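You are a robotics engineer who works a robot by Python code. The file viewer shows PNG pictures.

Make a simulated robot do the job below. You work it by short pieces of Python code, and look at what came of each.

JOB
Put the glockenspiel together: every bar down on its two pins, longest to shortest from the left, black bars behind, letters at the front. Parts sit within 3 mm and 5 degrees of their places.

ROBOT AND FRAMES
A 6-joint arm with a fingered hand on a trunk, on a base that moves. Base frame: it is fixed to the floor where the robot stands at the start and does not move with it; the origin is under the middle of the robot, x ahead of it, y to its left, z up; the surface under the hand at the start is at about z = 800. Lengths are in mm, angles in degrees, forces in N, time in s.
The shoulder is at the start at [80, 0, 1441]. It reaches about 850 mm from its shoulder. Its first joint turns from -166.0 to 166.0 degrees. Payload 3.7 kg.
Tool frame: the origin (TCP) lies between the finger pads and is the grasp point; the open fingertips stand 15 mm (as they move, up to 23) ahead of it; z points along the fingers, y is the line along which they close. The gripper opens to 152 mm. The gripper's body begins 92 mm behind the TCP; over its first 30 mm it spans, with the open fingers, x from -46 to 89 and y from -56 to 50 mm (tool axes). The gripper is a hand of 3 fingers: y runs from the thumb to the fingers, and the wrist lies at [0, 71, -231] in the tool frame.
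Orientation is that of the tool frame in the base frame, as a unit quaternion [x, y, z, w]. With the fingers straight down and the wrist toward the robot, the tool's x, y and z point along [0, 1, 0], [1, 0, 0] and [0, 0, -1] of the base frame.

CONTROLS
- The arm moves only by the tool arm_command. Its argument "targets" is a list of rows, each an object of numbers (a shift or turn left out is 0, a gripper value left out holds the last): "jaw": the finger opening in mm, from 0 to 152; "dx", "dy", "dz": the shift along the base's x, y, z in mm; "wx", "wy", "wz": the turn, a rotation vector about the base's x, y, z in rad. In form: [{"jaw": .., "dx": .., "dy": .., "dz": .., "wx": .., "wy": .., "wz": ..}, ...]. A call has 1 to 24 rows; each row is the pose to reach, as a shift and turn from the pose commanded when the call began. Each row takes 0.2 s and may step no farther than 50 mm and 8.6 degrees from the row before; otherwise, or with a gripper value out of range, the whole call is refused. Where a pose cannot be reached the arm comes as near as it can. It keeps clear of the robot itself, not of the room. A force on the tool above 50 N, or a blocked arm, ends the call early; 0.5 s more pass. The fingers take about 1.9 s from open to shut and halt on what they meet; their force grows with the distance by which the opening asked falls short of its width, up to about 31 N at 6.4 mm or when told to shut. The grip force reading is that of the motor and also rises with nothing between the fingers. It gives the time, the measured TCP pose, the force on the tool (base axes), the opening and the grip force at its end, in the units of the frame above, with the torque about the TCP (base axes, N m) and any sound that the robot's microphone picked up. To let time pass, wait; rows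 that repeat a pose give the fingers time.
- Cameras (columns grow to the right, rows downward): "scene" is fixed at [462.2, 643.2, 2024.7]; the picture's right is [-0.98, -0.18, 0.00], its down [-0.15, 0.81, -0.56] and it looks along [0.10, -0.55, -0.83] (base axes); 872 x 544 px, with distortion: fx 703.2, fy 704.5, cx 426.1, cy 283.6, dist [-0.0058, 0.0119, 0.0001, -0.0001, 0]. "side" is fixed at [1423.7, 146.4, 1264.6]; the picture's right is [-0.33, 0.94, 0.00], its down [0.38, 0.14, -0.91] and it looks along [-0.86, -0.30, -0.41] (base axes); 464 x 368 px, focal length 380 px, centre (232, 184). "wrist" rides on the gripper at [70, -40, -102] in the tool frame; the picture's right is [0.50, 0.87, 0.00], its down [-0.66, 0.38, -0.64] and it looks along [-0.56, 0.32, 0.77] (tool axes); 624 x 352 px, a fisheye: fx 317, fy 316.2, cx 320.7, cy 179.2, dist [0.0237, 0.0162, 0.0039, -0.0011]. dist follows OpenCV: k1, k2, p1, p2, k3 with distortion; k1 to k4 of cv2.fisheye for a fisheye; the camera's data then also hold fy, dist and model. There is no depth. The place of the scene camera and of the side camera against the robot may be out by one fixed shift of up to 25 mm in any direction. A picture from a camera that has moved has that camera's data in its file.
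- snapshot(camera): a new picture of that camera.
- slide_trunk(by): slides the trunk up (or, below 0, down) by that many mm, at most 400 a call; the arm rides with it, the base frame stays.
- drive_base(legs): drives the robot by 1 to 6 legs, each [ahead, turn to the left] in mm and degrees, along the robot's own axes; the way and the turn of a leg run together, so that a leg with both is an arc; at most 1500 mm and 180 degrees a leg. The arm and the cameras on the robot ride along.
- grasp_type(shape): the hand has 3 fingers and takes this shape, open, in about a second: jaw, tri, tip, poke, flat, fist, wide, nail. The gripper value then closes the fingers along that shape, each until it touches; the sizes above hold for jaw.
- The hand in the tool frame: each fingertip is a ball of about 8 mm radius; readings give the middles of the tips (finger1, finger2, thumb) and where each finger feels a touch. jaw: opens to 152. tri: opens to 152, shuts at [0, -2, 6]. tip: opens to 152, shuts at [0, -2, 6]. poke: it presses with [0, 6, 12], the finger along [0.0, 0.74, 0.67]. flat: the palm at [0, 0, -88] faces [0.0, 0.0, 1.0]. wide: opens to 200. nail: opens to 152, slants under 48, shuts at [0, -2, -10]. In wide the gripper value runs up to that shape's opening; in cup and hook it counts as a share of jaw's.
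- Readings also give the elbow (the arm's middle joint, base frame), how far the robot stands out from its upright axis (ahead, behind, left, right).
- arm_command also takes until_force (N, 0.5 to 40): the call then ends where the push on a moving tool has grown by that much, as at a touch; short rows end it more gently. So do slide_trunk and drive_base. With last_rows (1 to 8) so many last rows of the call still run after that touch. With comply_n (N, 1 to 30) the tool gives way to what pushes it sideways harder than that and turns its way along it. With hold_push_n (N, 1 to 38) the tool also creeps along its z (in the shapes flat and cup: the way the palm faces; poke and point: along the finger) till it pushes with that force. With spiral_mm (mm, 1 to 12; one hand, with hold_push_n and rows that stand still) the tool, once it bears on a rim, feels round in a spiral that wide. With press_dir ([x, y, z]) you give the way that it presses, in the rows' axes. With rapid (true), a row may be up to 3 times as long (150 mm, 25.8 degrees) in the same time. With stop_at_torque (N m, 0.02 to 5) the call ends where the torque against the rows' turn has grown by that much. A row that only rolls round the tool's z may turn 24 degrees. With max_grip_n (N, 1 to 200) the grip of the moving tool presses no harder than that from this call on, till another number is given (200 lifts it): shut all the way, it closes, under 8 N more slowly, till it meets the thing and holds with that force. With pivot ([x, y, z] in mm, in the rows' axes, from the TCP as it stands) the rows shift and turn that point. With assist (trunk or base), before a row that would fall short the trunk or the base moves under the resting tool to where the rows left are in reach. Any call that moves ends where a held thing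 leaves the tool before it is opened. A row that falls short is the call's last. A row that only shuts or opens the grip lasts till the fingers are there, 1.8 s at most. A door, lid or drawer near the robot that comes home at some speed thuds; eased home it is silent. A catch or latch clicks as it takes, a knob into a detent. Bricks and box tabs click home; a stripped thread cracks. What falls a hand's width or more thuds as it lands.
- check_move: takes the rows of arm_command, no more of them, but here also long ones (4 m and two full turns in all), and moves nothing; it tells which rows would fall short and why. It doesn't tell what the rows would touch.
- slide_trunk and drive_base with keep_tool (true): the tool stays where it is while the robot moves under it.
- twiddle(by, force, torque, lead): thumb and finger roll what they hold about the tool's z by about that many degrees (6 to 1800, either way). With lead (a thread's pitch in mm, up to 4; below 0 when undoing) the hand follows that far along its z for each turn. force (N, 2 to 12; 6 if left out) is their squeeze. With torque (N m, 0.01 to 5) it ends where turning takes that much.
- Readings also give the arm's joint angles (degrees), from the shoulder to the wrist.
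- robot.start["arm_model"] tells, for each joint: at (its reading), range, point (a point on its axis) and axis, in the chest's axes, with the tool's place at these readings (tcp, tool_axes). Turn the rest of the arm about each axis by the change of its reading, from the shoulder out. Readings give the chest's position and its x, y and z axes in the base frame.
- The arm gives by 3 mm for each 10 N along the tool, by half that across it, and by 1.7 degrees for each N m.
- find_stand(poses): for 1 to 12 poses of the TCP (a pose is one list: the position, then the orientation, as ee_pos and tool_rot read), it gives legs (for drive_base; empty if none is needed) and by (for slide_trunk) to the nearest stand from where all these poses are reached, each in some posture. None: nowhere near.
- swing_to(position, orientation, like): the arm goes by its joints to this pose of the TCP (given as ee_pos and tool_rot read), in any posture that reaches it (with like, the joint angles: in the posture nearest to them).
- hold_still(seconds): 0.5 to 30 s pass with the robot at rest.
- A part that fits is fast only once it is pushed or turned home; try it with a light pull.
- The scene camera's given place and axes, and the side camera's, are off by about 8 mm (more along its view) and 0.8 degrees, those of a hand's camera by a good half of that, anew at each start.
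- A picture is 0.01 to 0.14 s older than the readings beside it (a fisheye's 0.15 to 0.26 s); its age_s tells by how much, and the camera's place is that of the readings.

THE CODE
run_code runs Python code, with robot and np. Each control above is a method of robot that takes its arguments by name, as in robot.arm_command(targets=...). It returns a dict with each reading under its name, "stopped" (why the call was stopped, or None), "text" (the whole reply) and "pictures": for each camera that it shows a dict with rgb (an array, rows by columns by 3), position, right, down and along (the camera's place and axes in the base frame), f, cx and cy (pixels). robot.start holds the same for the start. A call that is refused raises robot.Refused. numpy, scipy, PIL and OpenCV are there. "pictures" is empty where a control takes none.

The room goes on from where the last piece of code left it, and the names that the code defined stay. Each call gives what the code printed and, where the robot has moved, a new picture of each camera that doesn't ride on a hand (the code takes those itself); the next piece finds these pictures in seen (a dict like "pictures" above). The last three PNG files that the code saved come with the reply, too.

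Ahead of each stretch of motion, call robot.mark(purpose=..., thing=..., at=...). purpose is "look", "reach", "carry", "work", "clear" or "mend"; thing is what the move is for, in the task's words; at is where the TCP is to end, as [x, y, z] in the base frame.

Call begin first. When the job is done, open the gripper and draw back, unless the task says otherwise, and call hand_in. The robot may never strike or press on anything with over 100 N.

Request:
begin()

```text
The code runs in /workdir/runs/start0.
clock: 0.0
ee_pos: [449.1, -399.5, 1093.9]
tool_rot: [0.707, 0.707, 0.0, 0.0]
ft_force: [-0.3, 0.3, -0.1]
wrist_torque: [0.01, -0.05, 0.01]
gripper_width: 152.0
grip_force: 0.1
shape: jaw
fingertips: [[72.2, 41.5, 6.3], [-72.8, 41.8, 5.5], [0.3, -85.0, 6.0]]
joint angles: [42.2, 77.9, 0.0, 2.3, -27.3, -109.8, -44.7]
elbow: [335.1, -227.0, 1402.9]
trunk travel left (down, up): [-801.0, 39.0]
robot x, y, heading: [-1.6, -0.3, 0.3]
stands out: [582.0, 268.0, 304.0, 483.0]
chest position: [-0.5, -1.2, 1441.4]
chest axes: [[1.0, 0.0, 0.0], [0.0, 1.0, 0.0002], [0.0, -0.0002, 1.0]]
at 0 s; pictures: scene, side
```

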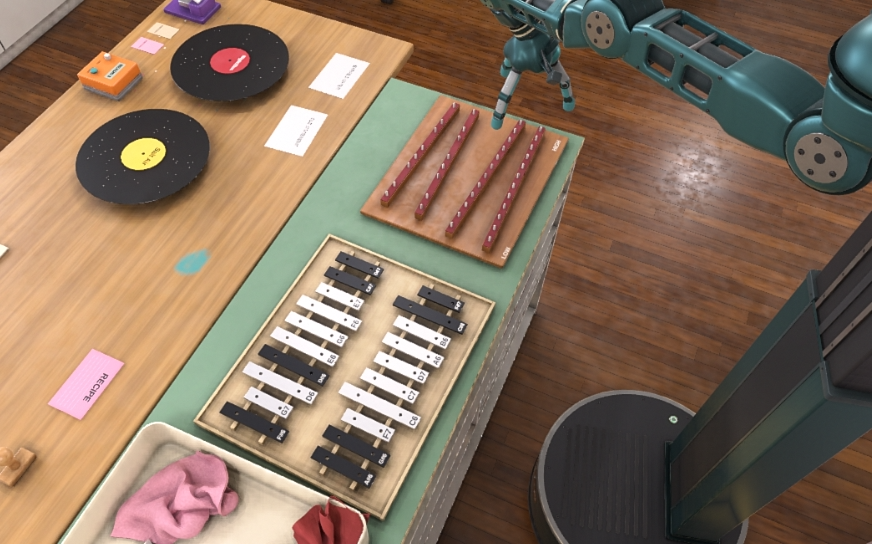

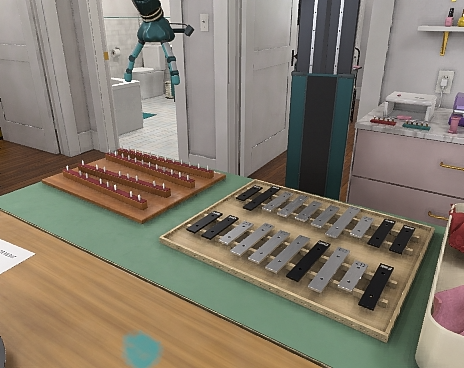

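```python
from PIL import Image
import cv2, json
print(robot.start.keys())
for k,v in robot.start.items():
    if k!='pictures': print(k, v)
for c,p in robot.start['pictures'].items():
    print(c,{k:v for k,v in p.items() if k!='rgb'})
S=robot.start['pictures']['scene']
w=robot.snapshot(camera='wrist')
print(w.keys()); W=w['pictures']['wrist']
print({k:v for k,v in W.items() if k!='rgb'})
Image.fromarray(W['rgb']).resize((1248*1,704),Image.LANCZOS).save('w.png')
Image.fromarray(S['rgb'][220:530,180:510]).resize((1320,1240),Image.LANCZOS).save('tray.png')
Image.fromarray(S['rgb'][80:280,350:590]).resize((1200,1000),Image.LANCZOS).save('frame.png')
```

```text
dict_keys(['stopped', 'text', 'clock', 'ee_pos', 'tool_rot', 'ft_force', 'wrist_torque', 'gripper_width', 'grip_force', 'shape', 'fingertips', 'joint angles', 'elbow', 'trunk travel left (down, up)', 'robot x, y, heading', 'stands out', 'chest position', 'chest axes', 'pictures', 'arm_model'])
stopped None
text clock: 0.0
ee_pos: [449.1, -399.5, 1093.9]
tool_rot: [0.707, 0.707, 0.0, 0.0]
ft_force: [-0.3, 0.3, -0.1]
wrist_torque: [0.01, -0.05, 0.01]
gripper_width: 152.0
grip_force: 0.1
shape: jaw
fingertips: [[72.2, 41.5, 6.3], [-72.8, 41.8, 5.5], [0.3, -85.0, 6.0]]
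joint angles: [42.2, 77.9, 0.0, 2.3, -27.3, -109.8, -44.7]
elbow: [335.1, -227.0, 1402.9]
trunk travel left (down, up): [-801.0, 39.0]
robot x, y, heading: [-1.6, -0.3, 0.3]
stands out: [582.0, 268.0, 304.0, 483.0]
chest position: [-0.5, -1.2, 1441.4]
chest axes: [[1.0, 0.0, 0.0], [0.0, 1.0, 0.0002], [0.0, -0.0002, 1.0]]
clock 0.0
ee_pos [449.1, -399.5, 1093.9]
tool_rot [0.707, 0.707, 0.0, 0.0]
ft_force [-0.3, 0.3, -0.1]
wrist_torque [0.01, -0.05, 0.01]
gripper_width 152.0
grip_force 0.1
shape jaw
fingertips [[72.2, 41.5, 6.3], [-72.8, 41.8, 5.5], [0.3, -85.0, 6.0]]
joint angles [42.2, 77.9, 0.0, 2.3, -27.3, -109.8, -44.7]
elbow [335.1, -227.0, 1402.9]
trunk travel left (down, up) [-801.0, 39.0]
robot x, y, heading [-1.6, -0.3, 0.3]
stands out [582.0, 268.0, 304.0, 483.0]
chest position [-0.5, -1.2, 1441.4]
chest axes [[1.0, 0.0, 0.0], [0.0, 1.0, 0.0002], [0.0, -0.0002, 1.0]]
arm_model {'at': [42.18, 77.88, 0.0, 2.29, -27.31, -109.81, -44.69], 'range': [[-164.0, 164.0], [-66.0, 124.0], [0.0, 0.0], [2.0, 147.0], [-164.0, 164.0], [-115.0, 55.0], [-172.0, 172.0]], 'point': [[79.9, 0.2, 98.3], [80.0, 0.2, 0.1], [154.1, -67.0, -21.4], [332.7, -228.8, -37.3], [389.4, -280.2, -86.1], [519.3, -398.0, -116.4], [474.3, -398.0, -170.0]], 'axis': [[0.0, -0.0002, -1.0], [-0.6715, -0.741, 0.0001], [0.0, 0.0, 0.0], [-0.6715, -0.741, 0.0001], [0.7301, -0.6617, -0.1705], [-0.5387, -0.7109, 0.4522], [-0.6429, 0.0, -0.7659]], 'slides': [False, False, False, False, False, False, False], 'tcp': [448.6, -398.0, -347.0], 'tool_axes': [[0.0001, 1.0, 0.0], [1.0, -0.0001, -0.0002], [-0.0002, 0.0, -1.0]]}
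scene {'position': array([ 462.2,  643.2, 2024.7]), 'right': array([-0.9831, -0.1829,  0.    ]), 'down': array([-0.1514,  0.8138, -0.5611]), 'along': array([ 0.1026, -0.5516, -0.8277]), 'f': 703.2, 'cx': 426.1, 'cy': 283.6, 'fy': 704.5, 'dist': array([-0.0058,  0.0119,  0.0001, -0.0001,  0.    ]), 'model': 'radial', 'age_s': 0.034}
wrist {'position': array([ 409.3, -329.9, 1195.8]), 'right': array([ 8.662e-01,  4.996e-01, -2.000e-04]), 'down': array([ 0.3828, -0.6634,  0.6429]), 'along': array([ 0.3212, -0.557 , -0.7659]), 'f': 317.0, 'cx': 320.7, 'cy': 179.2, 'fy': 316.2, 'dist': array([ 0.0237,  0.0162,  0.0039, -0.0011]), 'model': 'fisheye', 'age_s': 0.254}
side {'position': array([1423.7,  146.4, 1264.6]), 'right': array([-0.3331,  0.9429,  0.    ]), 'down': array([ 0.3844,  0.1358, -0.9131]), 'along': array([-0.861 , -0.3042, -0.4076]), 'f': 380.4, 'cx': 232.0, 'cy': 184.0, 'age_s': 0.044}
dict_keys(['stopped', 'text', 'taken', 'pictures'])
{'position': array([ 409.3, -329.9, 1195.8]), 'right': array([ 8.662e-01,  4.996e-01, -2.000e-04]), 'down': array([ 0.3828, -0.6634,  0.6429]), 'along': array([ 0.3212, -0.557 , -0.7659]), 'f': 317.0, 'cx': 320.7, 'cy': 179.2, 'fy': 316.2, 'dist': array([ 0.0237,  0.0162,  0.0039, -0.0011]), 'model': 'fisheye', 'age_s': 0.254}
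at 0 s; pictures: w.png, tray.png, frame.png
```

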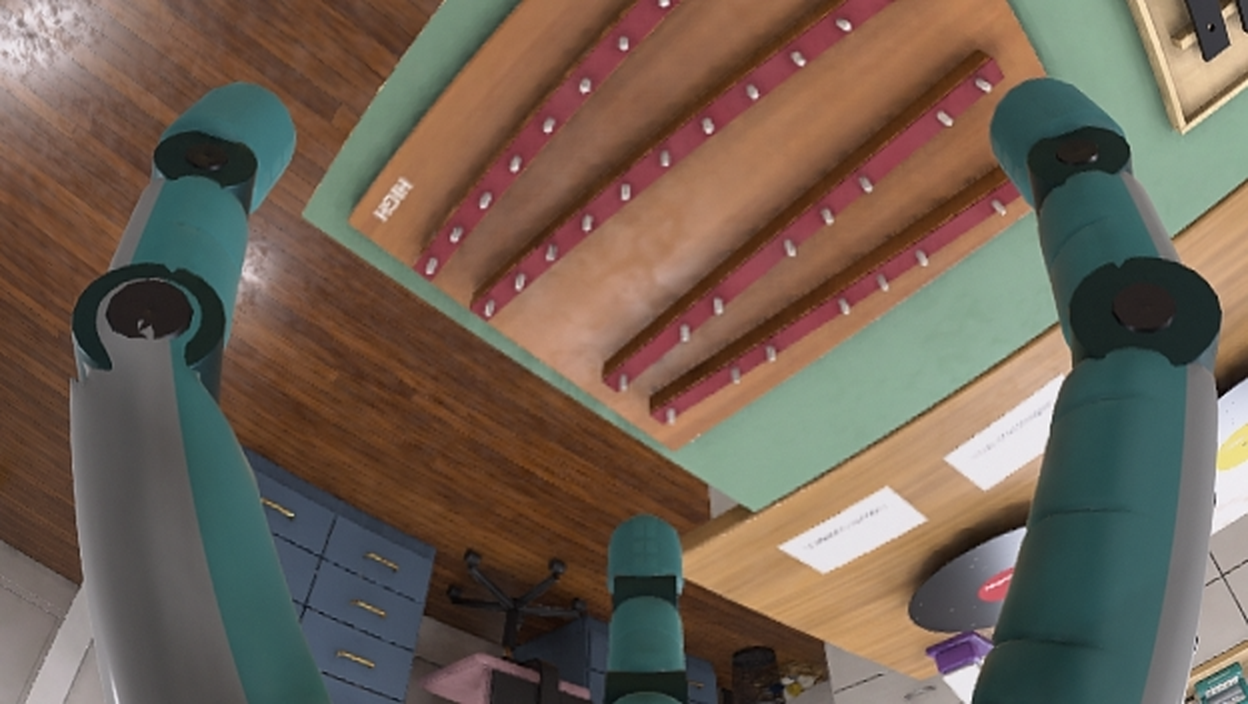

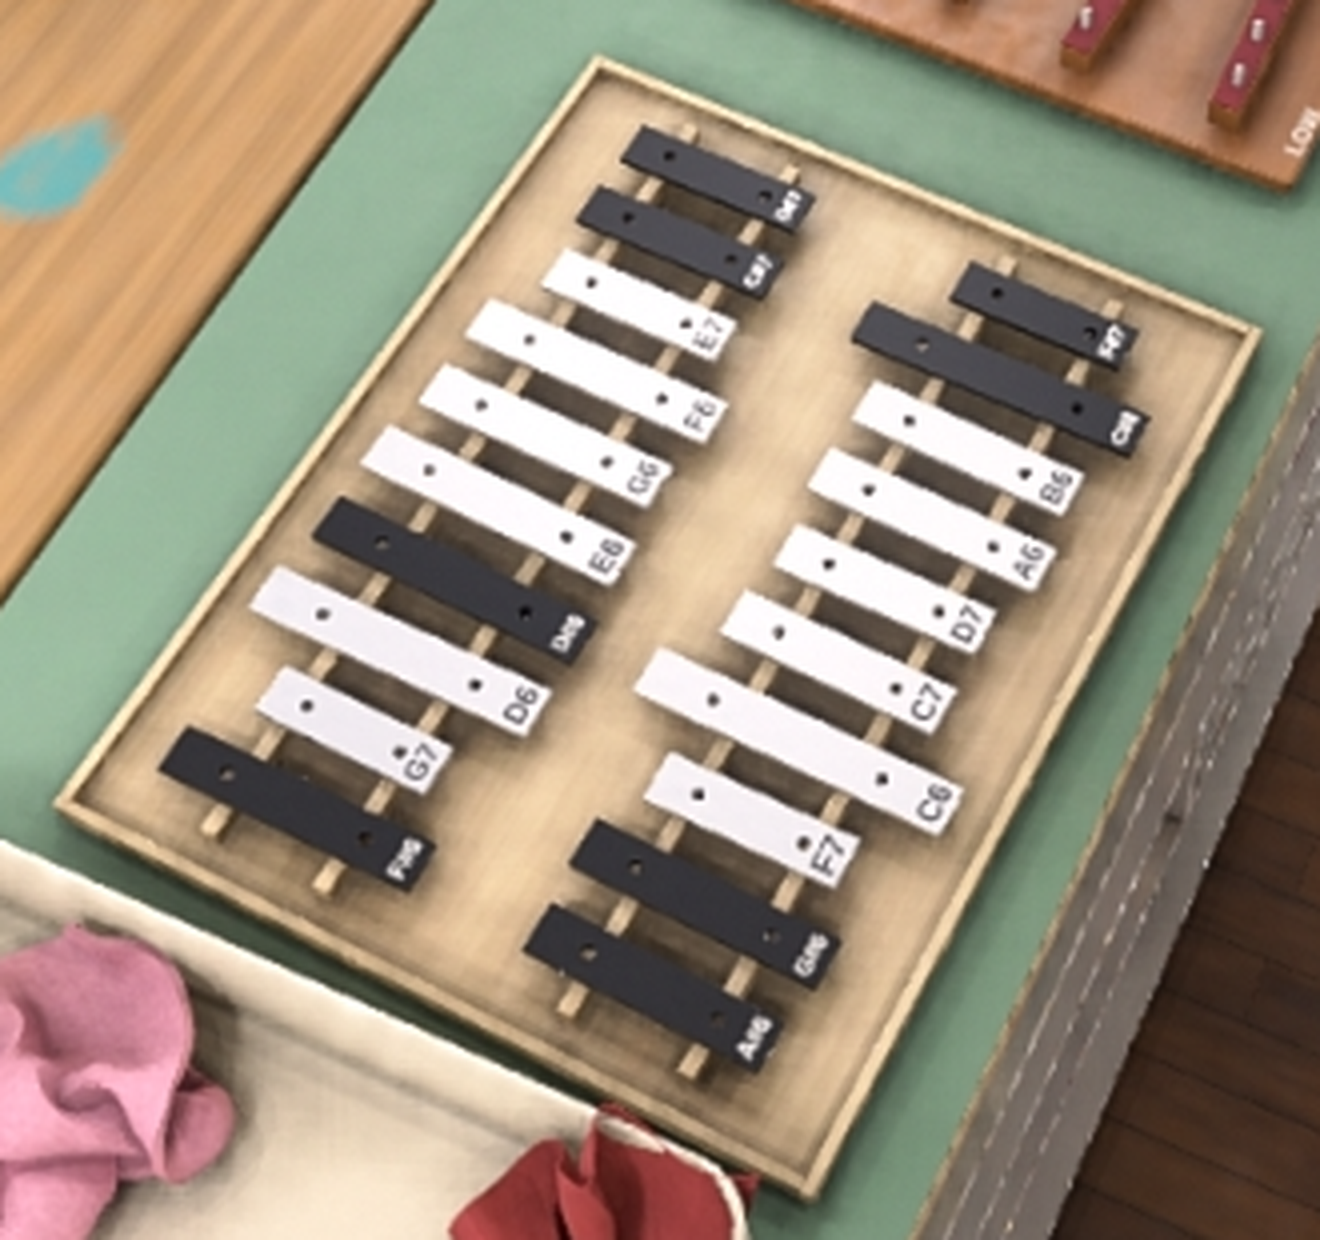

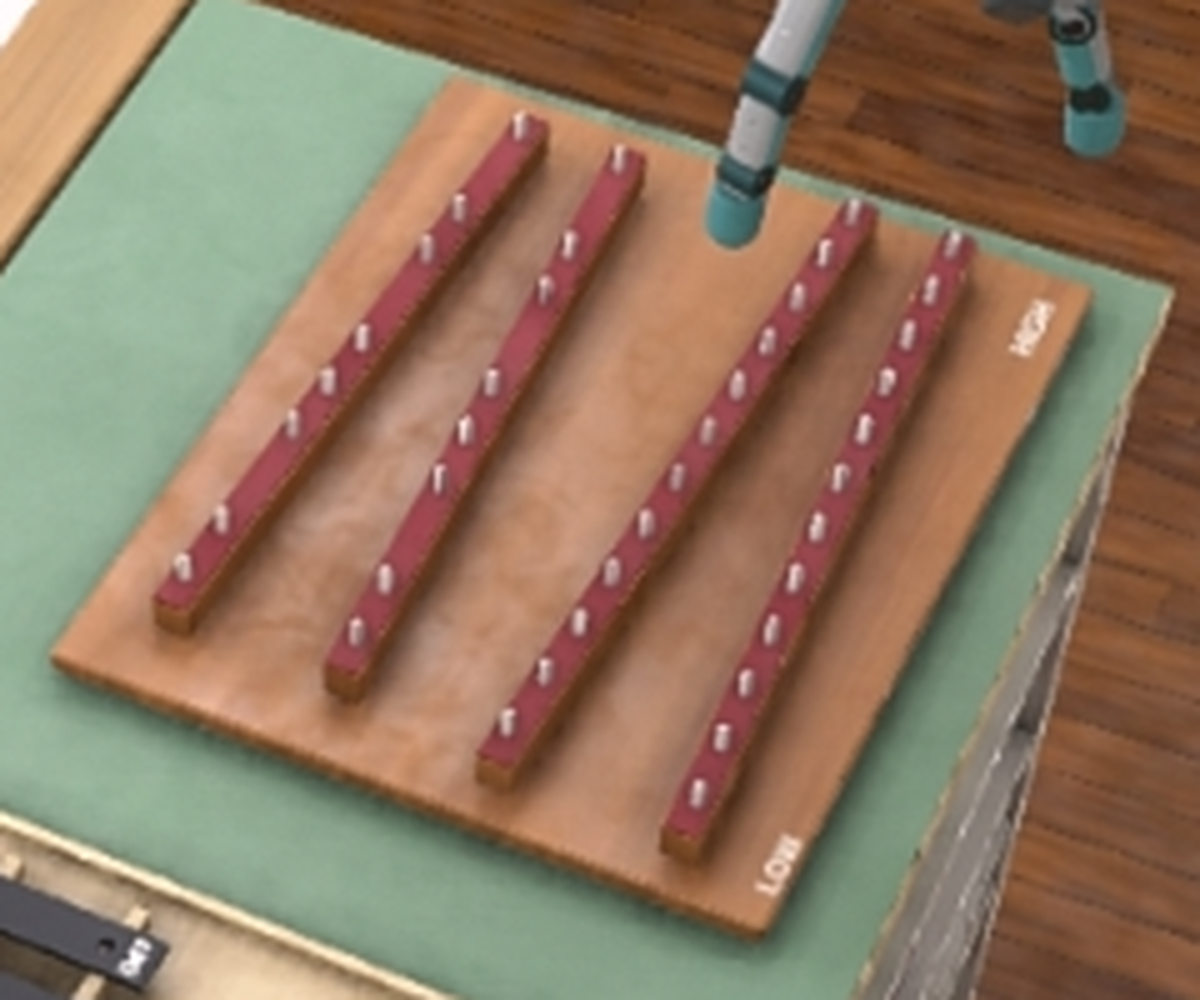

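```python
from scipy.spatial.transform import Rotation as Rot
from scipy.optimize import least_squares
def camR(c): return np.array([c['right'],c['down'],c['along']],float)
def proj(c,P):
    P=np.asarray(P,float); q=(P-np.asarray(c['position']))@camR(c).T
    f=c['f']; fy=c.get('fy',f); m=c.get('model')
    if m=='fisheye':
        r=np.hypot(q[...,0],q[...,1]); th=np.arctan2(r,q[...,2]); k=c['dist']
        td=th*(1+k[0]*th**2+k[1]*th**4+k[2]*th**6+k[3]*th**8)
        x=q[...,0]/np.maximum(r,1e-9)*td; y=q[...,1]/np.maximum(r,1e-9)*td
    else:
        x=q[...,0]/q[...,2]; y=q[...,1]/q[...,2]
        if m=='radial':
            k=c['dist']; r2=x*x+y*y; d=1+k[0]*r2+k[1]*r2**2+k[4]*r2**3
            x,y=x*d+2*k[2]*x*y+k[3]*(r2+2*x*x), y*d+k[2]*(r2+2*y*y)+2*k[3]*x*y
    return np.stack([f*x+c['cx'],fy*y+c['cy']],-1)
def ray(c,uv):
    uv=np.asarray(uv,float); f=c['f']; fy=c.get('fy',f); m=c.get('model')
    x=(uv[...,0]-c['cx'])/f; y=(uv[...,1]-c['cy'])/fy
    if m=='fisheye':
        td=np.hypot(x,y); th=td.copy(); k=c['dist']
        for i in range(30): th=td/(1+k[0]*th**2+k[1]*th**4+k[2]*th**6+k[3]*th**8)
        s=np.sin(th)/np.maximum(td,1e-9); q=np.stack([x*s,y*s,np.cos(th)],-1)
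    else:
        if m=='radial':
            k=c['dist']; x0,y0=x.copy(),y.copy()
            for i in range(10):
                r2=x*x+y*y; d=1+k[0]*r2+k[1]*r2**2+k[4]*r2**3
                x,y=(x0-2*k[2]*x*y-k[3]*(r2+2*x*x))/d,(y0-k[2]*(r2+2*y*y)-2*k[3]*x*y)/d
        q=np.stack([x,y,np.ones_like(x)],-1)
    d=q@camR(c); return d/np.linalg.norm(d,axis=-1,keepdims=True)
def onz(c,uv,z):
    d=ray(c,uv); p=np.asarray(c['position']); t=(z-p[2])/d[...,2]; return p+d*t[...,None]
def ortho(c,x0,x1,y0,y1,z,s=2.0,grid=50):
    # up = +x, left = +y
    xs=x1-(np.arange(int((x1-x0)*s))+.5)/s; ys=y1-(np.arange(int((y1-y0)*s))+.5)/s
    X,Y=np.meshgrid(xs,ys,indexing='ij'); uv=proj(c,np.stack([X,Y,np.full_like(X,z)],-1)).astype(np.float32)
    im=cv2.remap(c['rgb'],uv[...,0],uv[...,1],cv2.INTER_CUBIC)
    if grid:
        for x in np.arange(np.ceil(x0/grid)*grid,x1,grid):
            r=int((x1-x)*s); cv2.line(im,(0,r),(12,r),(255,255,0),1); cv2.putText(im,str(int(x)),(14,r+4),0,.45,(255,255,0),1)
        for y in np.arange(np.ceil(y0/grid)*grid,y1,grid):
            r=int((y1-y)*s); cv2.line(im,(r,0),(r,12),(255,255,0),1); cv2.putText(im,str(int(y)),(r-15,26),0,.45,(255,255,0),1)
    return im
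def save(im,n,k=1):
    im=Image.fromarray(im)
    if k!=1: im=im.resize((int(im.width*k),int(im.height*k)),Image.BICUBIC)
    im.save(n)
SD=robot.start['pictures']['side']
save(ortho(S,300,850,-650,350,815,1.6),'o.png')
save(SD['rgb'][130:350,20:450],'sd.png',3.5)
save(ortho(W,300,850,-650,-100,825,2),'ow.png')
```

```text
at 0 s; pictures: o.png, sd.png, ow.png
```

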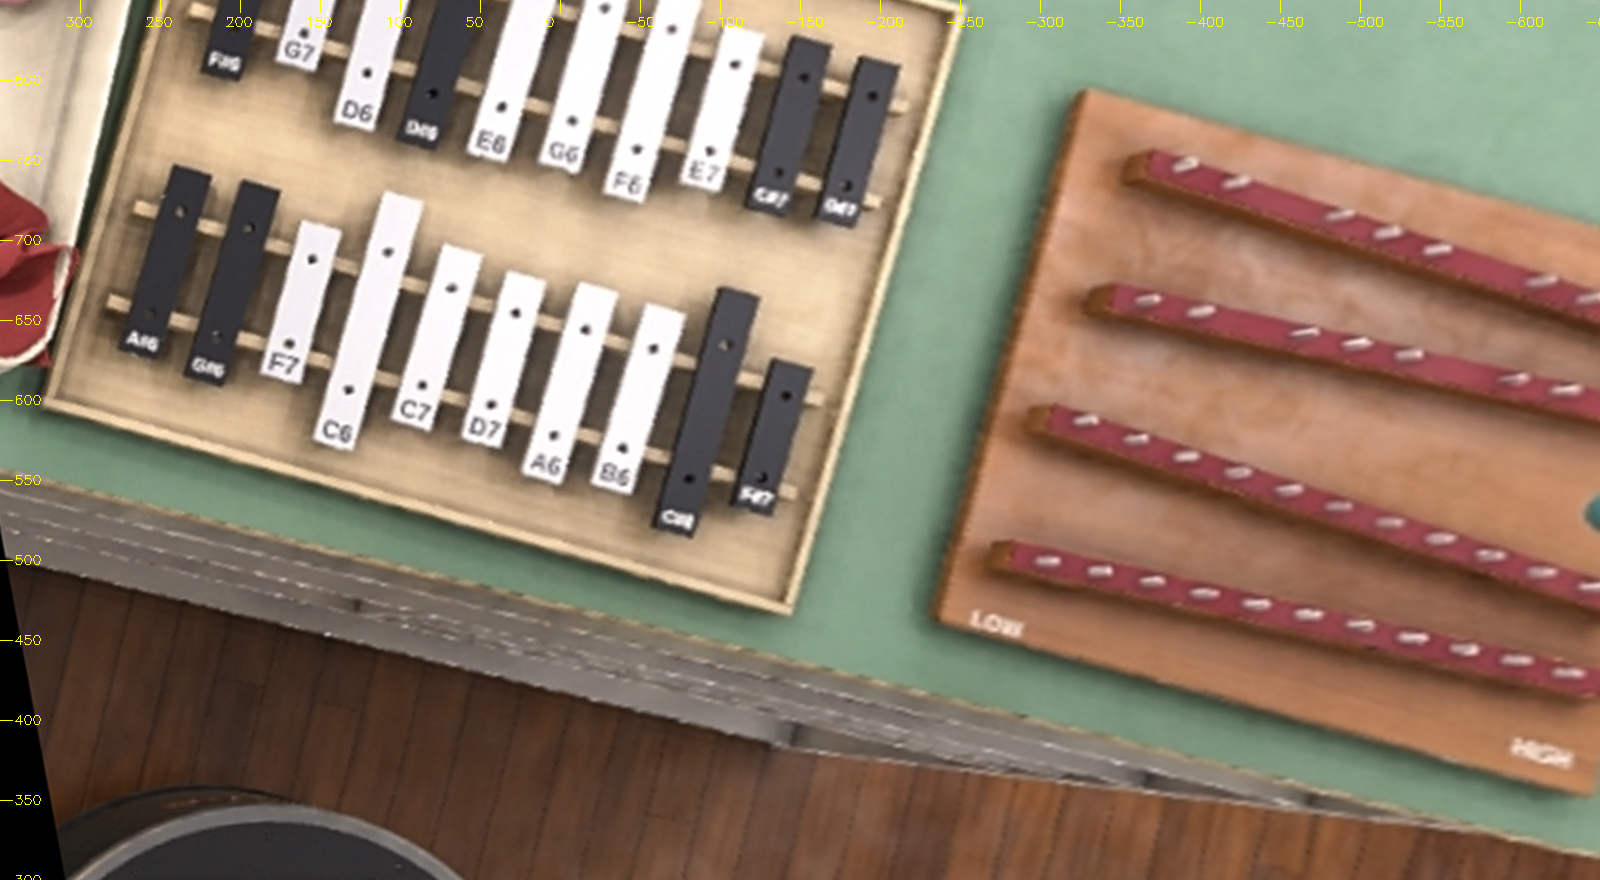

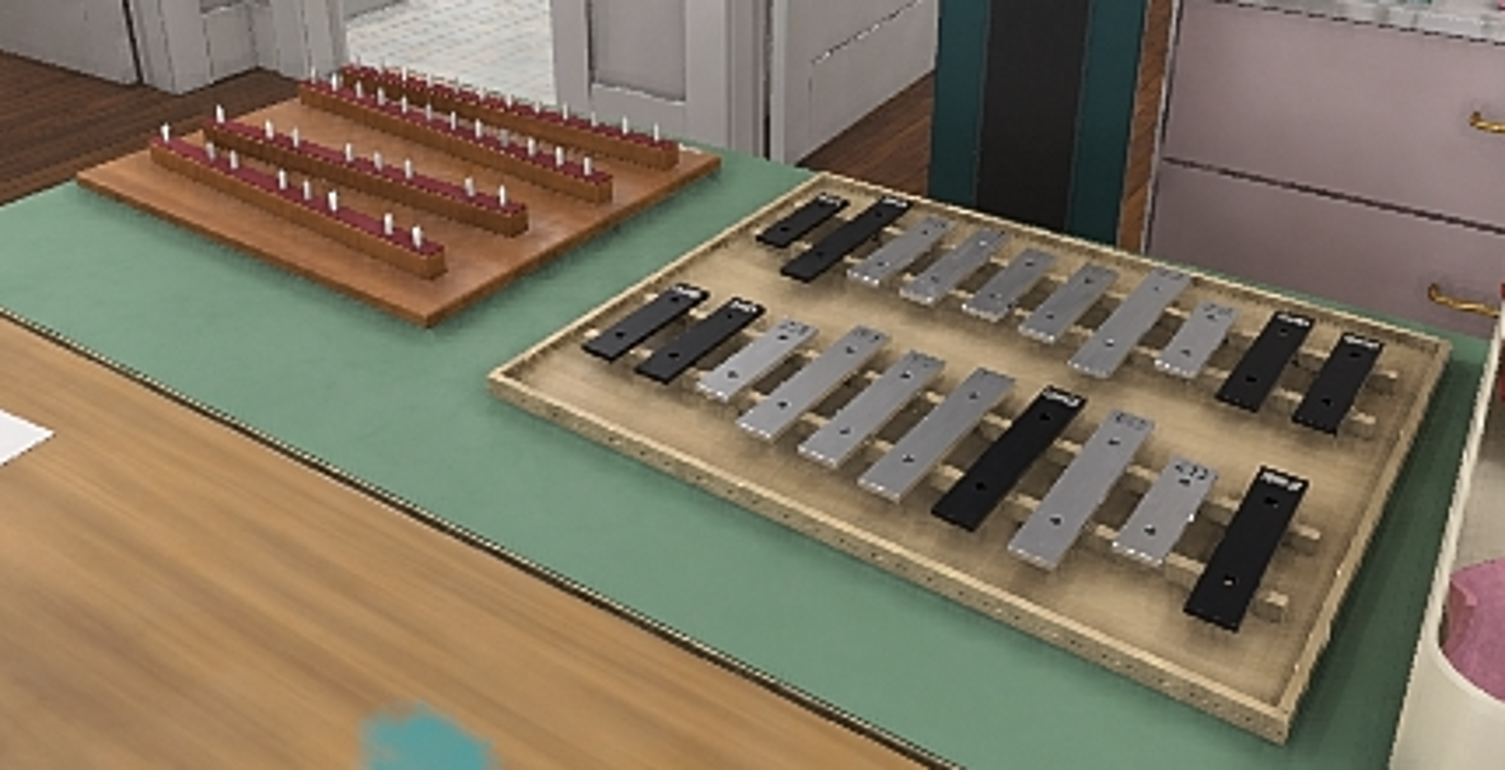

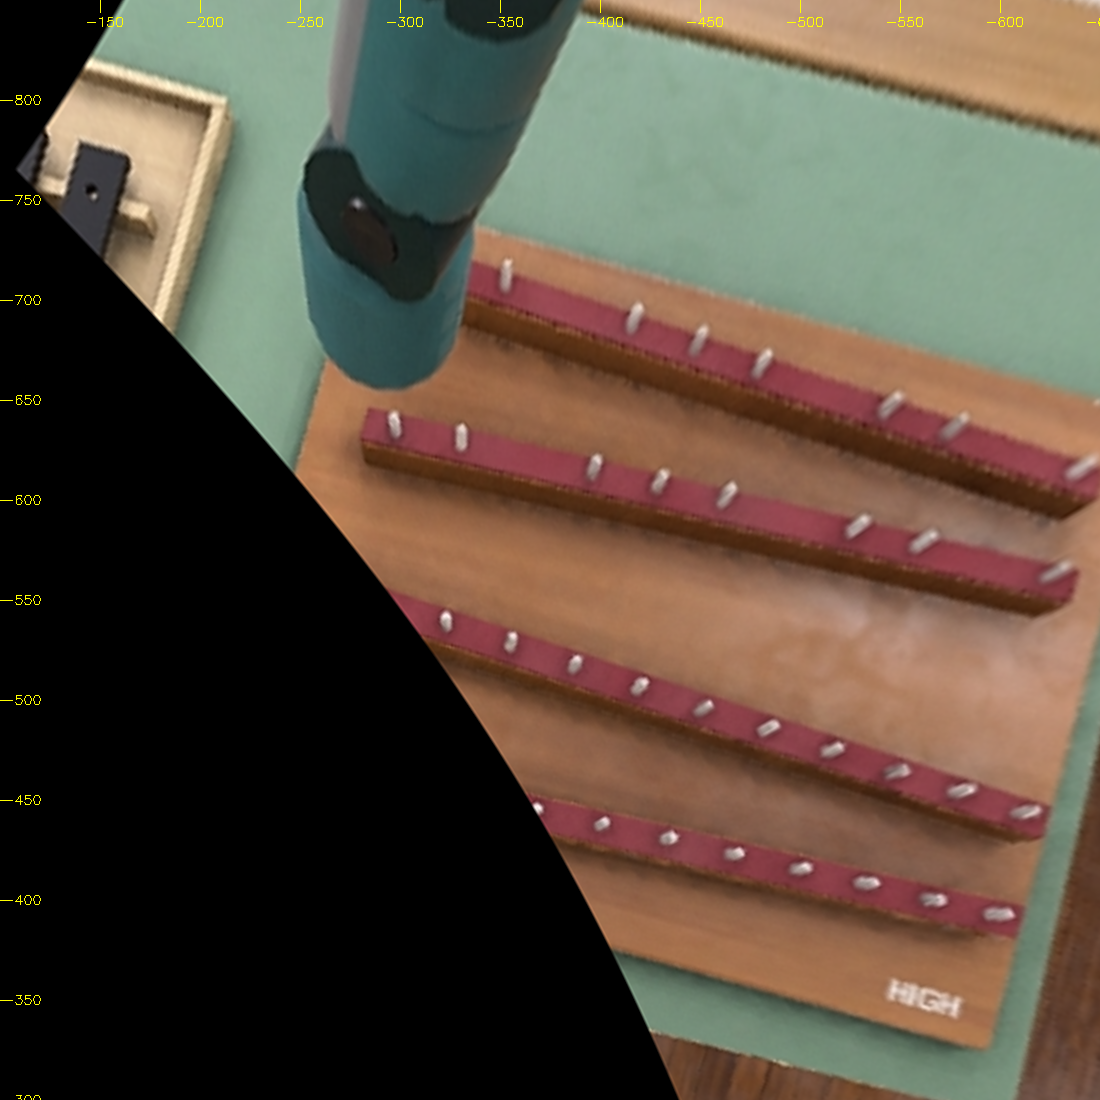

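```python
from scipy import ndimage as ndi
def avg(cam,n=6):
    ps=[robot.snapshot(camera=cam)['pictures'][cam] for i in range(n)]
    c=dict(ps[0]); a=np.array([p['rgb'] for p in ps],float); c['rgb']=np.clip(a.mean(0)+.5,0,255).astype(np.uint8); print(cam,a.std(0).mean()); return c
S=avg('scene'); SD=avg('side'); W0=avg('wrist')
def crop(c,u0,u1,v0,v1,k,step=10,pts=None):
    im=cv2.resize(c['rgb'][v0:v1,u0:u1],None,fx=k,fy=k,interpolation=cv2.INTER_CUBIC)
    for u in range(-(-u0//step)*step,u1,step):
        r=int((u-u0+.5)*k); cv2.line(im,(r,0),(r,8),(255,255,0),1); cv2.putText(im,str(u),(r-12,20),0,.4,(255,255,0),1)
    for v in range(-(-v0//step)*step,v1,step):
        r=int((v-v0+.5)*k); cv2.line(im,(0,r),(8,r),(255,255,0),1); cv2.putText(im,str(v),(10,r+4),0,.4,(255,255,0),1)
    if pts is not None:
        for i,p in enumerate(pts):
            q=(int(round((p[0]-u0+.5)*k)),int(round((p[1]-v0+.5)*k))); cv2.drawMarker(im,q,(0,255,0),0,7,1); cv2.putText(im,str(i),(q[0]+6,q[1]-4),0,.4,(0,255,255),1)
    return im
save(crop(S,470,600,20,140,8),'a.png')
save(crop(SD,100,200,0,100,8),'b.png')
save(crop(SD,35,235,135,230,8),'c.png')
```

```text
scene 0.6591084090601691
side 0.6633474325138216
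wrist 2.9810610036344554
at 0 s; pictures: a.png, b.png, c.png
```

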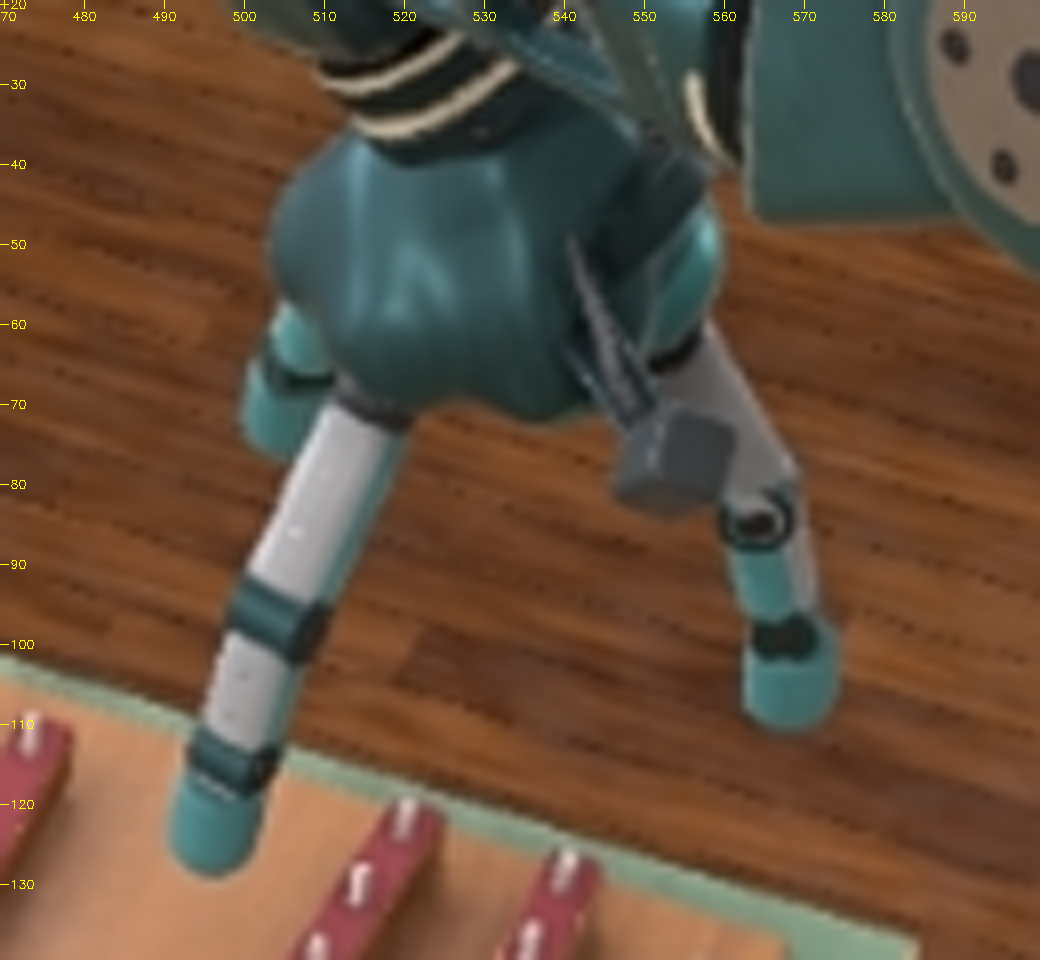

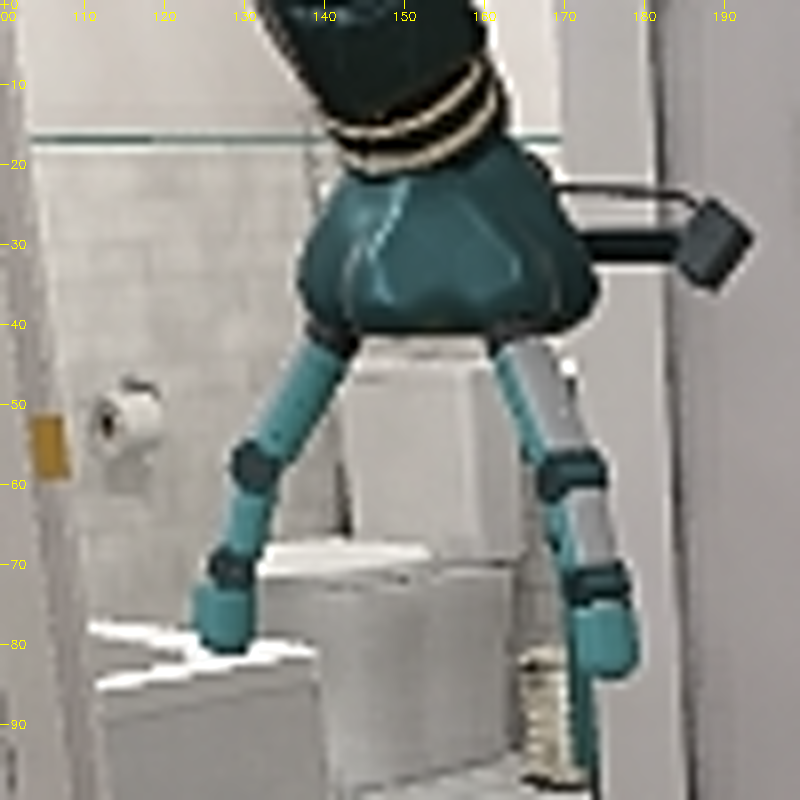

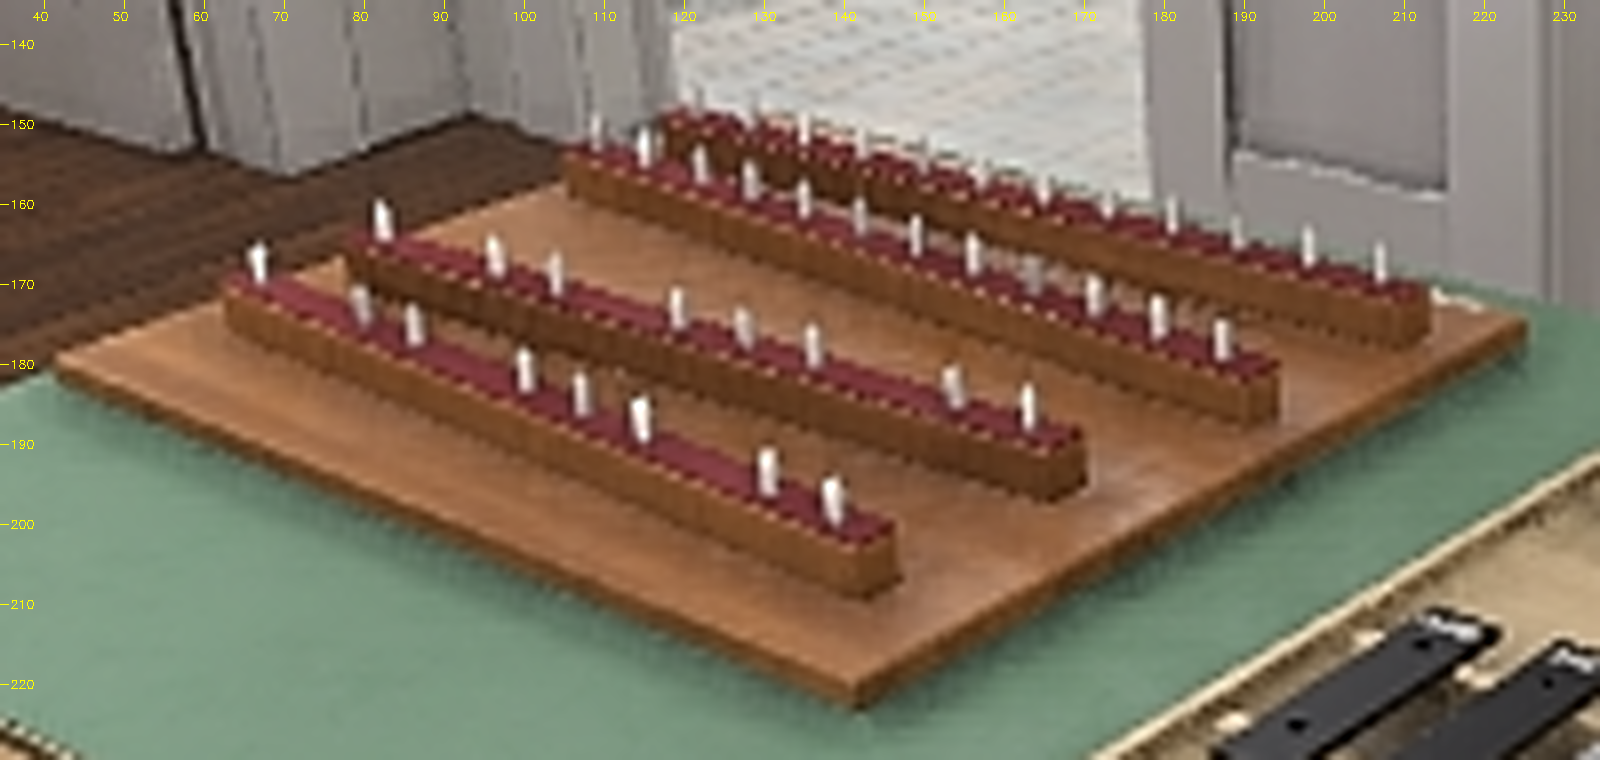

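```python
def cen(img,uv,r=3,mode='white',it=3):
    # weighted centroid about uv
    a=img.astype(float)
    g={'white':a[...,1:].mean(-1),'dark':-a.mean(-1)}[mode]
    uv=np.array(uv,float)
    for i in range(it):
        u,v=int(round(uv[0])),int(round(uv[1])); R=int(np.ceil(r))+1
        if u-R<0 or v-R<0 or u+R>=g.shape[1] or v+R>=g.shape[0]: return uv
        p=g[v-R:v+R+1,u-R:u+R+1]; V,U=np.mgrid[v-R:v+R+1,u-R:u+R+1]
        m=np.clip(r+.5-np.hypot(U-uv[0],V-uv[1]),0,1)
        b=np.percentile(p[m>0],35); w=np.clip(p-b-.15*(p[m>0].max()-b),0,None)*m
        if w.sum()<=0: return uv
        uv=np.array([(w*U).sum(),(w*V).sum()])/w.sum()
    return uv
sp={3:[(183,568),(221,520),(293,424),(327,380),(362,338),(426,247),(459,208),(520,125)],
2:[(356,633),(385,578),(439,478),(465,430),(492,382),(545,289),(570,245),(619,158)],
1:[(507,722),(545,671),(580,623),(612,572),(646,523),(677,477),(708,430),(738,384),(768,342),(798,297),(825,252),(853,212)],
0:[(698,794),(722,738),(746,683),(772,630),(795,577),(817,527),(841,477),(864,428),(887,381),(908,335),(932,290),(953,245)]}
obsS={('p',r,i):cen(S['rgb'],(350+p[0]/5-.5,80+p[1]/5-.5),2.6) for r in sp for i,p in enumerate(sp[r])}
wp={0:(11,[(431,266),(456,235),(485,200),(516,163),(549,125),(585,86),(624,44)]),
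1:(11,[(489,308),(520,282),(551,254),(588,224),(626,191),(665,158),(708,126),(752,92),(798,58),(844,25)]),
2:(7,[(623,382),(685,333),(718,306),(790,247),(827,216),(866,184),(945,119),(984,86)]),
3:(7,[(671,416),(736,376),(771,353),(844,306),(883,283),(922,258),(999,207)])}
obsW0={('p',r,wp[r][0]-i):cen(W0['rgb'],(p[0]/2-.5,p[1]/2-.5),4) for r in wp for i,p in enumerate(wp[r][1])}
dp={3:[(833,502),(768,472),(641,418),(582,394),(526,371),(415,326),(362,305),(259,262)],
2:[(1029,408),(954,387),(813,346),(743,327),(678,308),(556,274),(495,256),(382,220)],
1:[(1222,340),(1158,317),(1095,296),(1034,275),(973,255),(916,235),(860,216),(804,198),(751,180),(701,164),(645,148)],
0:[(1381,262),(1309,246)]}
obsD={('p',r,i):np.array((35+p[0]/8-.5,135+p[1]/8-.5)) for r in dp for i,p in enumerate(dp[r])}
hs={'D#7':[(669,155),(765,195)],'C#7':[(627,217),(731,259)],'E7':[(591,283),(686,323)],'F6':[(529,339),(661,398)],'G6':[(481,404),(607,461)],'E6':[(429,470),(566,537)],'D#6':[(381,543),(525,611)],'D6':[(322,613),(475,685)],'G7':[(306,706),(400,751)],'F#6':[(227,772),(365,837)],
'F#7':[(997,293),(1090,333)],'C#6':[(922,344),(1077,408)],'B6':[(908,420),(1024,473)],'A6':[(868,489),(993,546)],'D7':[(828,563),(938,611)],'C7':[(779,632),(896,688)],'C6':[(713,699),(882,778)],'F7':[(698,794),(803,843)],'G#6':[(636,867),(771,935)],'A#6':[(589,951),(717,1018)]}
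for n in hs:
    for j,p in enumerate(hs[n]):
        uv=np.array((180+p[0]/4-.5,220+p[1]/4-.5))
        obsS[('h',n,j)]=uv if '#' in n else cen(S['rgb'],uv,2.4,'dark')
hd={'E7':[(733,374),(783,338)],'F6':[(782,404),(852,350)],'G6':[(845,431),(906,376)],'E6':[(908,458),(975,396)],'D#6':[(981,486),(1046,419)],'D6':[(1056,520),(1114,442)],'G7':[(1150,530),(1185,482)],'F#6':[(1229,581),(1270,501)],'C6':[(1109,344),(1157,288)],'F7':[(1187,352),(1210,324)]}
for n in hd:
    for j,p in enumerate(hd[n]):
        obsD[('h',n,j)]=np.array((20+p[0]/3.5-.5,130+p[1]/3.5-.5))
obsW0[('h','D#7',0)]=np.array((1211/2-.5,28/2-.5))
st=robot.start; Rt=Rot.from_quat(st['tool_rot']).as_matrix()
tips=np.array(st['ee_pos'])+np.array(st['fingertips'])@Rt.T
knownS=[(tips[0],(496.3,123.5)),(tips[1],(505.5,71.5)),(tips[2],(568.4,105.3))]
knownD=[(tips[0],(175.5,80.3)),(tips[1],(127.6,77.4))]
def adj(c,d):
    c=dict(c); R=Rot.from_rotvec(np.radians(d[3:6])).as_matrix()
    for k in('right','down','along'): c[k]=R@np.asarray(c[k])
    c['position']=np.asarray(c['position'])+d[:3]; return c
keys=list(obsS); idx={k:i for i,k in enumerate(keys)}
def unpack(x):
    P=np.c_[x[20:].reshape(-1,2),[x[18] if k[0]=='p' else x[19] for k in keys]]
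    return adj(S,x[:6]),adj(SD,x[6:12]),adj(W0,x[12:18]),P
def res(x):
    s,d,w,P=unpack(x); r=[]
    for c,o,sg in((s,obsS,.3),(d,obsD,.4),(w,obsW0,.4)):
        r.append(((proj(c,P[[idx[k] for k in o]])-np.array(list(o.values())))/sg).ravel())
    for c,kn in((s,knownS),(d,knownD)):
        for p,uv in kn: r.append((proj(c,p)-uv)/.7)
    r+=[x[:3]/18,x[3:6]/.6,x[6:9]/18,x[9:12]/.6,x[12:15]/3,x[15:18]/.3]
    return np.concatenate(r)
x0=np.r_[np.zeros(18),840,820,np.array([onz(S,obsS[k],840)[:2] for k in keys]).ravel()]
sol=least_squares(res,x0,loss='soft_l1'); np.set_printoptions(precision=2,suppress=True,linewidth=150)
print(sol.x[:20],np.sqrt(np.mean(sol.fun**2)))
Sc,Dc,Wc,P=unpack(sol.x); PT={k:P[i] for k,i in idx.items()}
for r in range(4): print(r,np.array([PT[k][:2] for k in keys if k[:2]==('p',r)]).round(1).tolist())
for n in hs:
    a,b=PT[('h',n,0)],PT[('h',n,1)]; print(n,((a+b)/2).round(1),np.linalg.norm(a-b).round(1),np.degrees(np.arctan2(*(a-b)[1::-1])).round(1))
for r in(0,2):
    for i in range(12 if r==0 else 8):
        a,b=PT[('p',r+1,i)],PT[('p',r,i)]; print(r,i,((a+b)/2).round(1),np.linalg.norm(a-b).round(1),np.degrees(np.arctan2(*(a-b)[1::-1])).round(1))
save(ortho(Sc,430,920,-240,340,sol.x[19],2.5),'o.png')
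```

```text
[  0.87   5.1  -21.63   0.35   1.11  -0.28  -8.74  12.76 -15.38  -0.01  -0.04  -0.05   2.83  -6.9   -6.01  -0.15   0.02  -0.09 843.78 823.05] 0.6058545946500241
0 [[471.7, -249.9], [465.8, -281.0], [459.8, -311.9], [452.3, -342.7], [445.7, -374.1], [439.3, -404.7], [432.6, -436.3], [425.0, -467.1], [418.0, -498.4], [411.3, -529.0], [403.3, -560.4], [396.1, -591.6]]
1 [[555.9, -272.7], [544.6, -302.4], [534.2, -331.6], [524.6, -362.3], [514.3, -392.3], [503.8, -422.5], [493.6, -452.7], [484.0, -482.8], [473.8, -512.7], [463.3, -543.8], [454.7, -574.0], [444.2, -604.5]]
2 [[627.0, -307.8], [620.0, -339.1], [607.5, -401.6], [600.6, -432.3], [593.9, -463.9], [578.9, -525.3], [572.1, -556.2], [557.8, -619.0]]
3 [[707.4, -330.4], [697.4, -360.4], [677.6, -420.8], [666.8, -450.4], [656.2, -480.2], [637.3, -541.4], [627.1, -572.1], [607.4, -631.5]]
D#7 [ 726.3 -149.6  823. ] 55.7 -15.5
C#7 [ 736.4 -108.2  823. ] 59.4 -14.5
E7 [746.7 -66.5 823. ] 53.9 -15.9
F6 [757.9 -25.3 823. ] 75.2 -16.3
G6 [773.2  14.5 823. ] 70.2 -15.9
E6 [784.6  55.5 823. ] 76.8 -17.1
D#6 [794.7  97.  823. ] 78.9 -16.4
D6 [808.4 137.2 823. ] 81.9 -15.1
G7 [817.  179.1 823. ] 49.9 -16.6
F#6 [831.3 218.6 823. ] 72.2 -14.7
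F#7 [548.1 -98.9 823. ] 51.4 -16.3
C#6 [563.4 -58.9 823. ] 83.9 -15.0
B6 [571.5 -16.5 823. ] 62.8 -16.8
A6 [581.3  24.9 823. ] 66.5 -16.4
D7 [595.9  64.9 823. ] 57.1 -14.7
C7 [609.5 105.3 823. ] 61.1 -16.7
C6 [619.3 146.7 823. ] 86.5 -15.7
F7 [631.3 187.6 823. ] 52.4 -14.7
G#6 [643.3 228.4 823. ] 67.8 -16.5
A#6 [655.9 268.7 823. ] 63.7 -16.9
0 0 [ 513.8 -261.3  843.8] 87.2 -15.1
0 1 [ 505.2 -291.7  843.8] 81.7 -15.2
0 2 [ 497.  -321.8  843.8] 77.0 -14.8
0 3 [ 488.5 -352.5  843.8] 74.9 -15.2
0 4 [ 480.  -383.2  843.8] 71.0 -14.9
0 5 [ 471.5 -413.6  843.8] 66.9 -15.4
0 6 [ 463.1 -444.5  843.8] 63.1 -15.0
0 7 [ 454.5 -474.9  843.8] 61.0 -14.9
0 8 [ 445.9 -505.5  843.8] 57.7 -14.4
0 9 [ 437.3 -536.4  843.8] 54.0 -15.9
0 10 [ 429.  -567.2  843.8] 53.1 -14.8
0 11 [ 420.1 -598.1  843.8] 49.8 -15.0
2 0 [ 667.2 -319.1  843.8] 83.5 -15.7
2 1 [ 658.7 -349.8  843.8] 80.3 -15.4
2 2 [ 642.6 -411.2  843.8] 72.7 -15.3
2 3 [ 633.7 -441.4  843.8] 68.7 -15.3
2 4 [ 625.  -472.1  843.8] 64.4 -14.6
2 5 [ 608.1 -533.4  843.8] 60.6 -15.4
2 6 [ 599.6 -564.2  843.8] 57.3 -16.1
2 7 [ 582.6 -625.3  843.8] 51.2 -14.2
at 0 s; pictures: o.png
```

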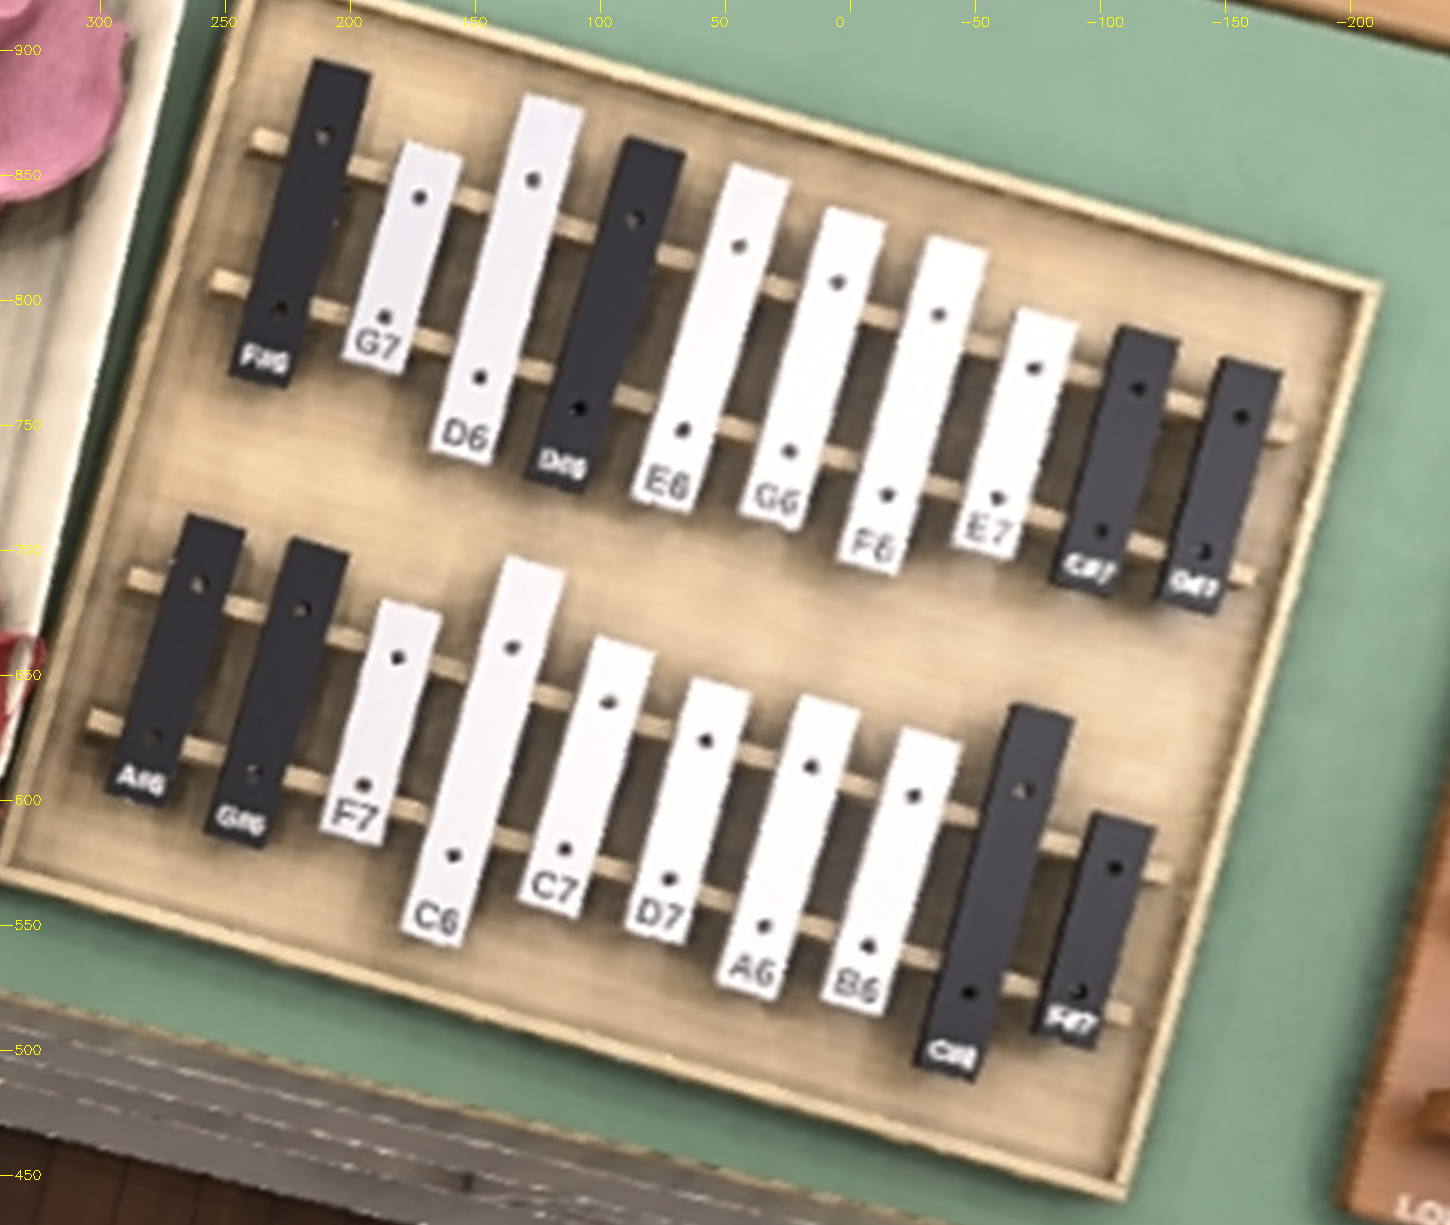

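```python
save(crop(S,380,780,250,544,4,20),'a.png')
save(crop(S,50,420,400,544,4,20),'b.png')
save(crop(SD,264,464,60,368,4,20),'c.png')
AM=robot.start['arm_model']
TH=np.radians(-15.2); U=np.array([np.cos(TH),np.sin(TH),0]); V=np.array([-np.sin(TH),np.cos(TH),0]); Z=np.array([0,0,1.])
def uvz(P): P=np.asarray(P); return np.stack([P@U,P@V,P[...,2]],-1)
def xyz(q): q=np.asarray(q,float); return q[...,:1]*U+q[...,1:2]*V+q[...,2:3]*Z
for uv in [(584,137),(404,544),(392,78)]: print(uv,uvz(onz(Sc,uv,800)))
```

```text
(584, 137) [ 442.   -531.05  800.  ]
(404, 544) [412.47 496.9  800.  ]
(392, 78) [ 948.56 -511.85  800.  ]
at 0 s; pictures: a.png, b.png, c.png
```

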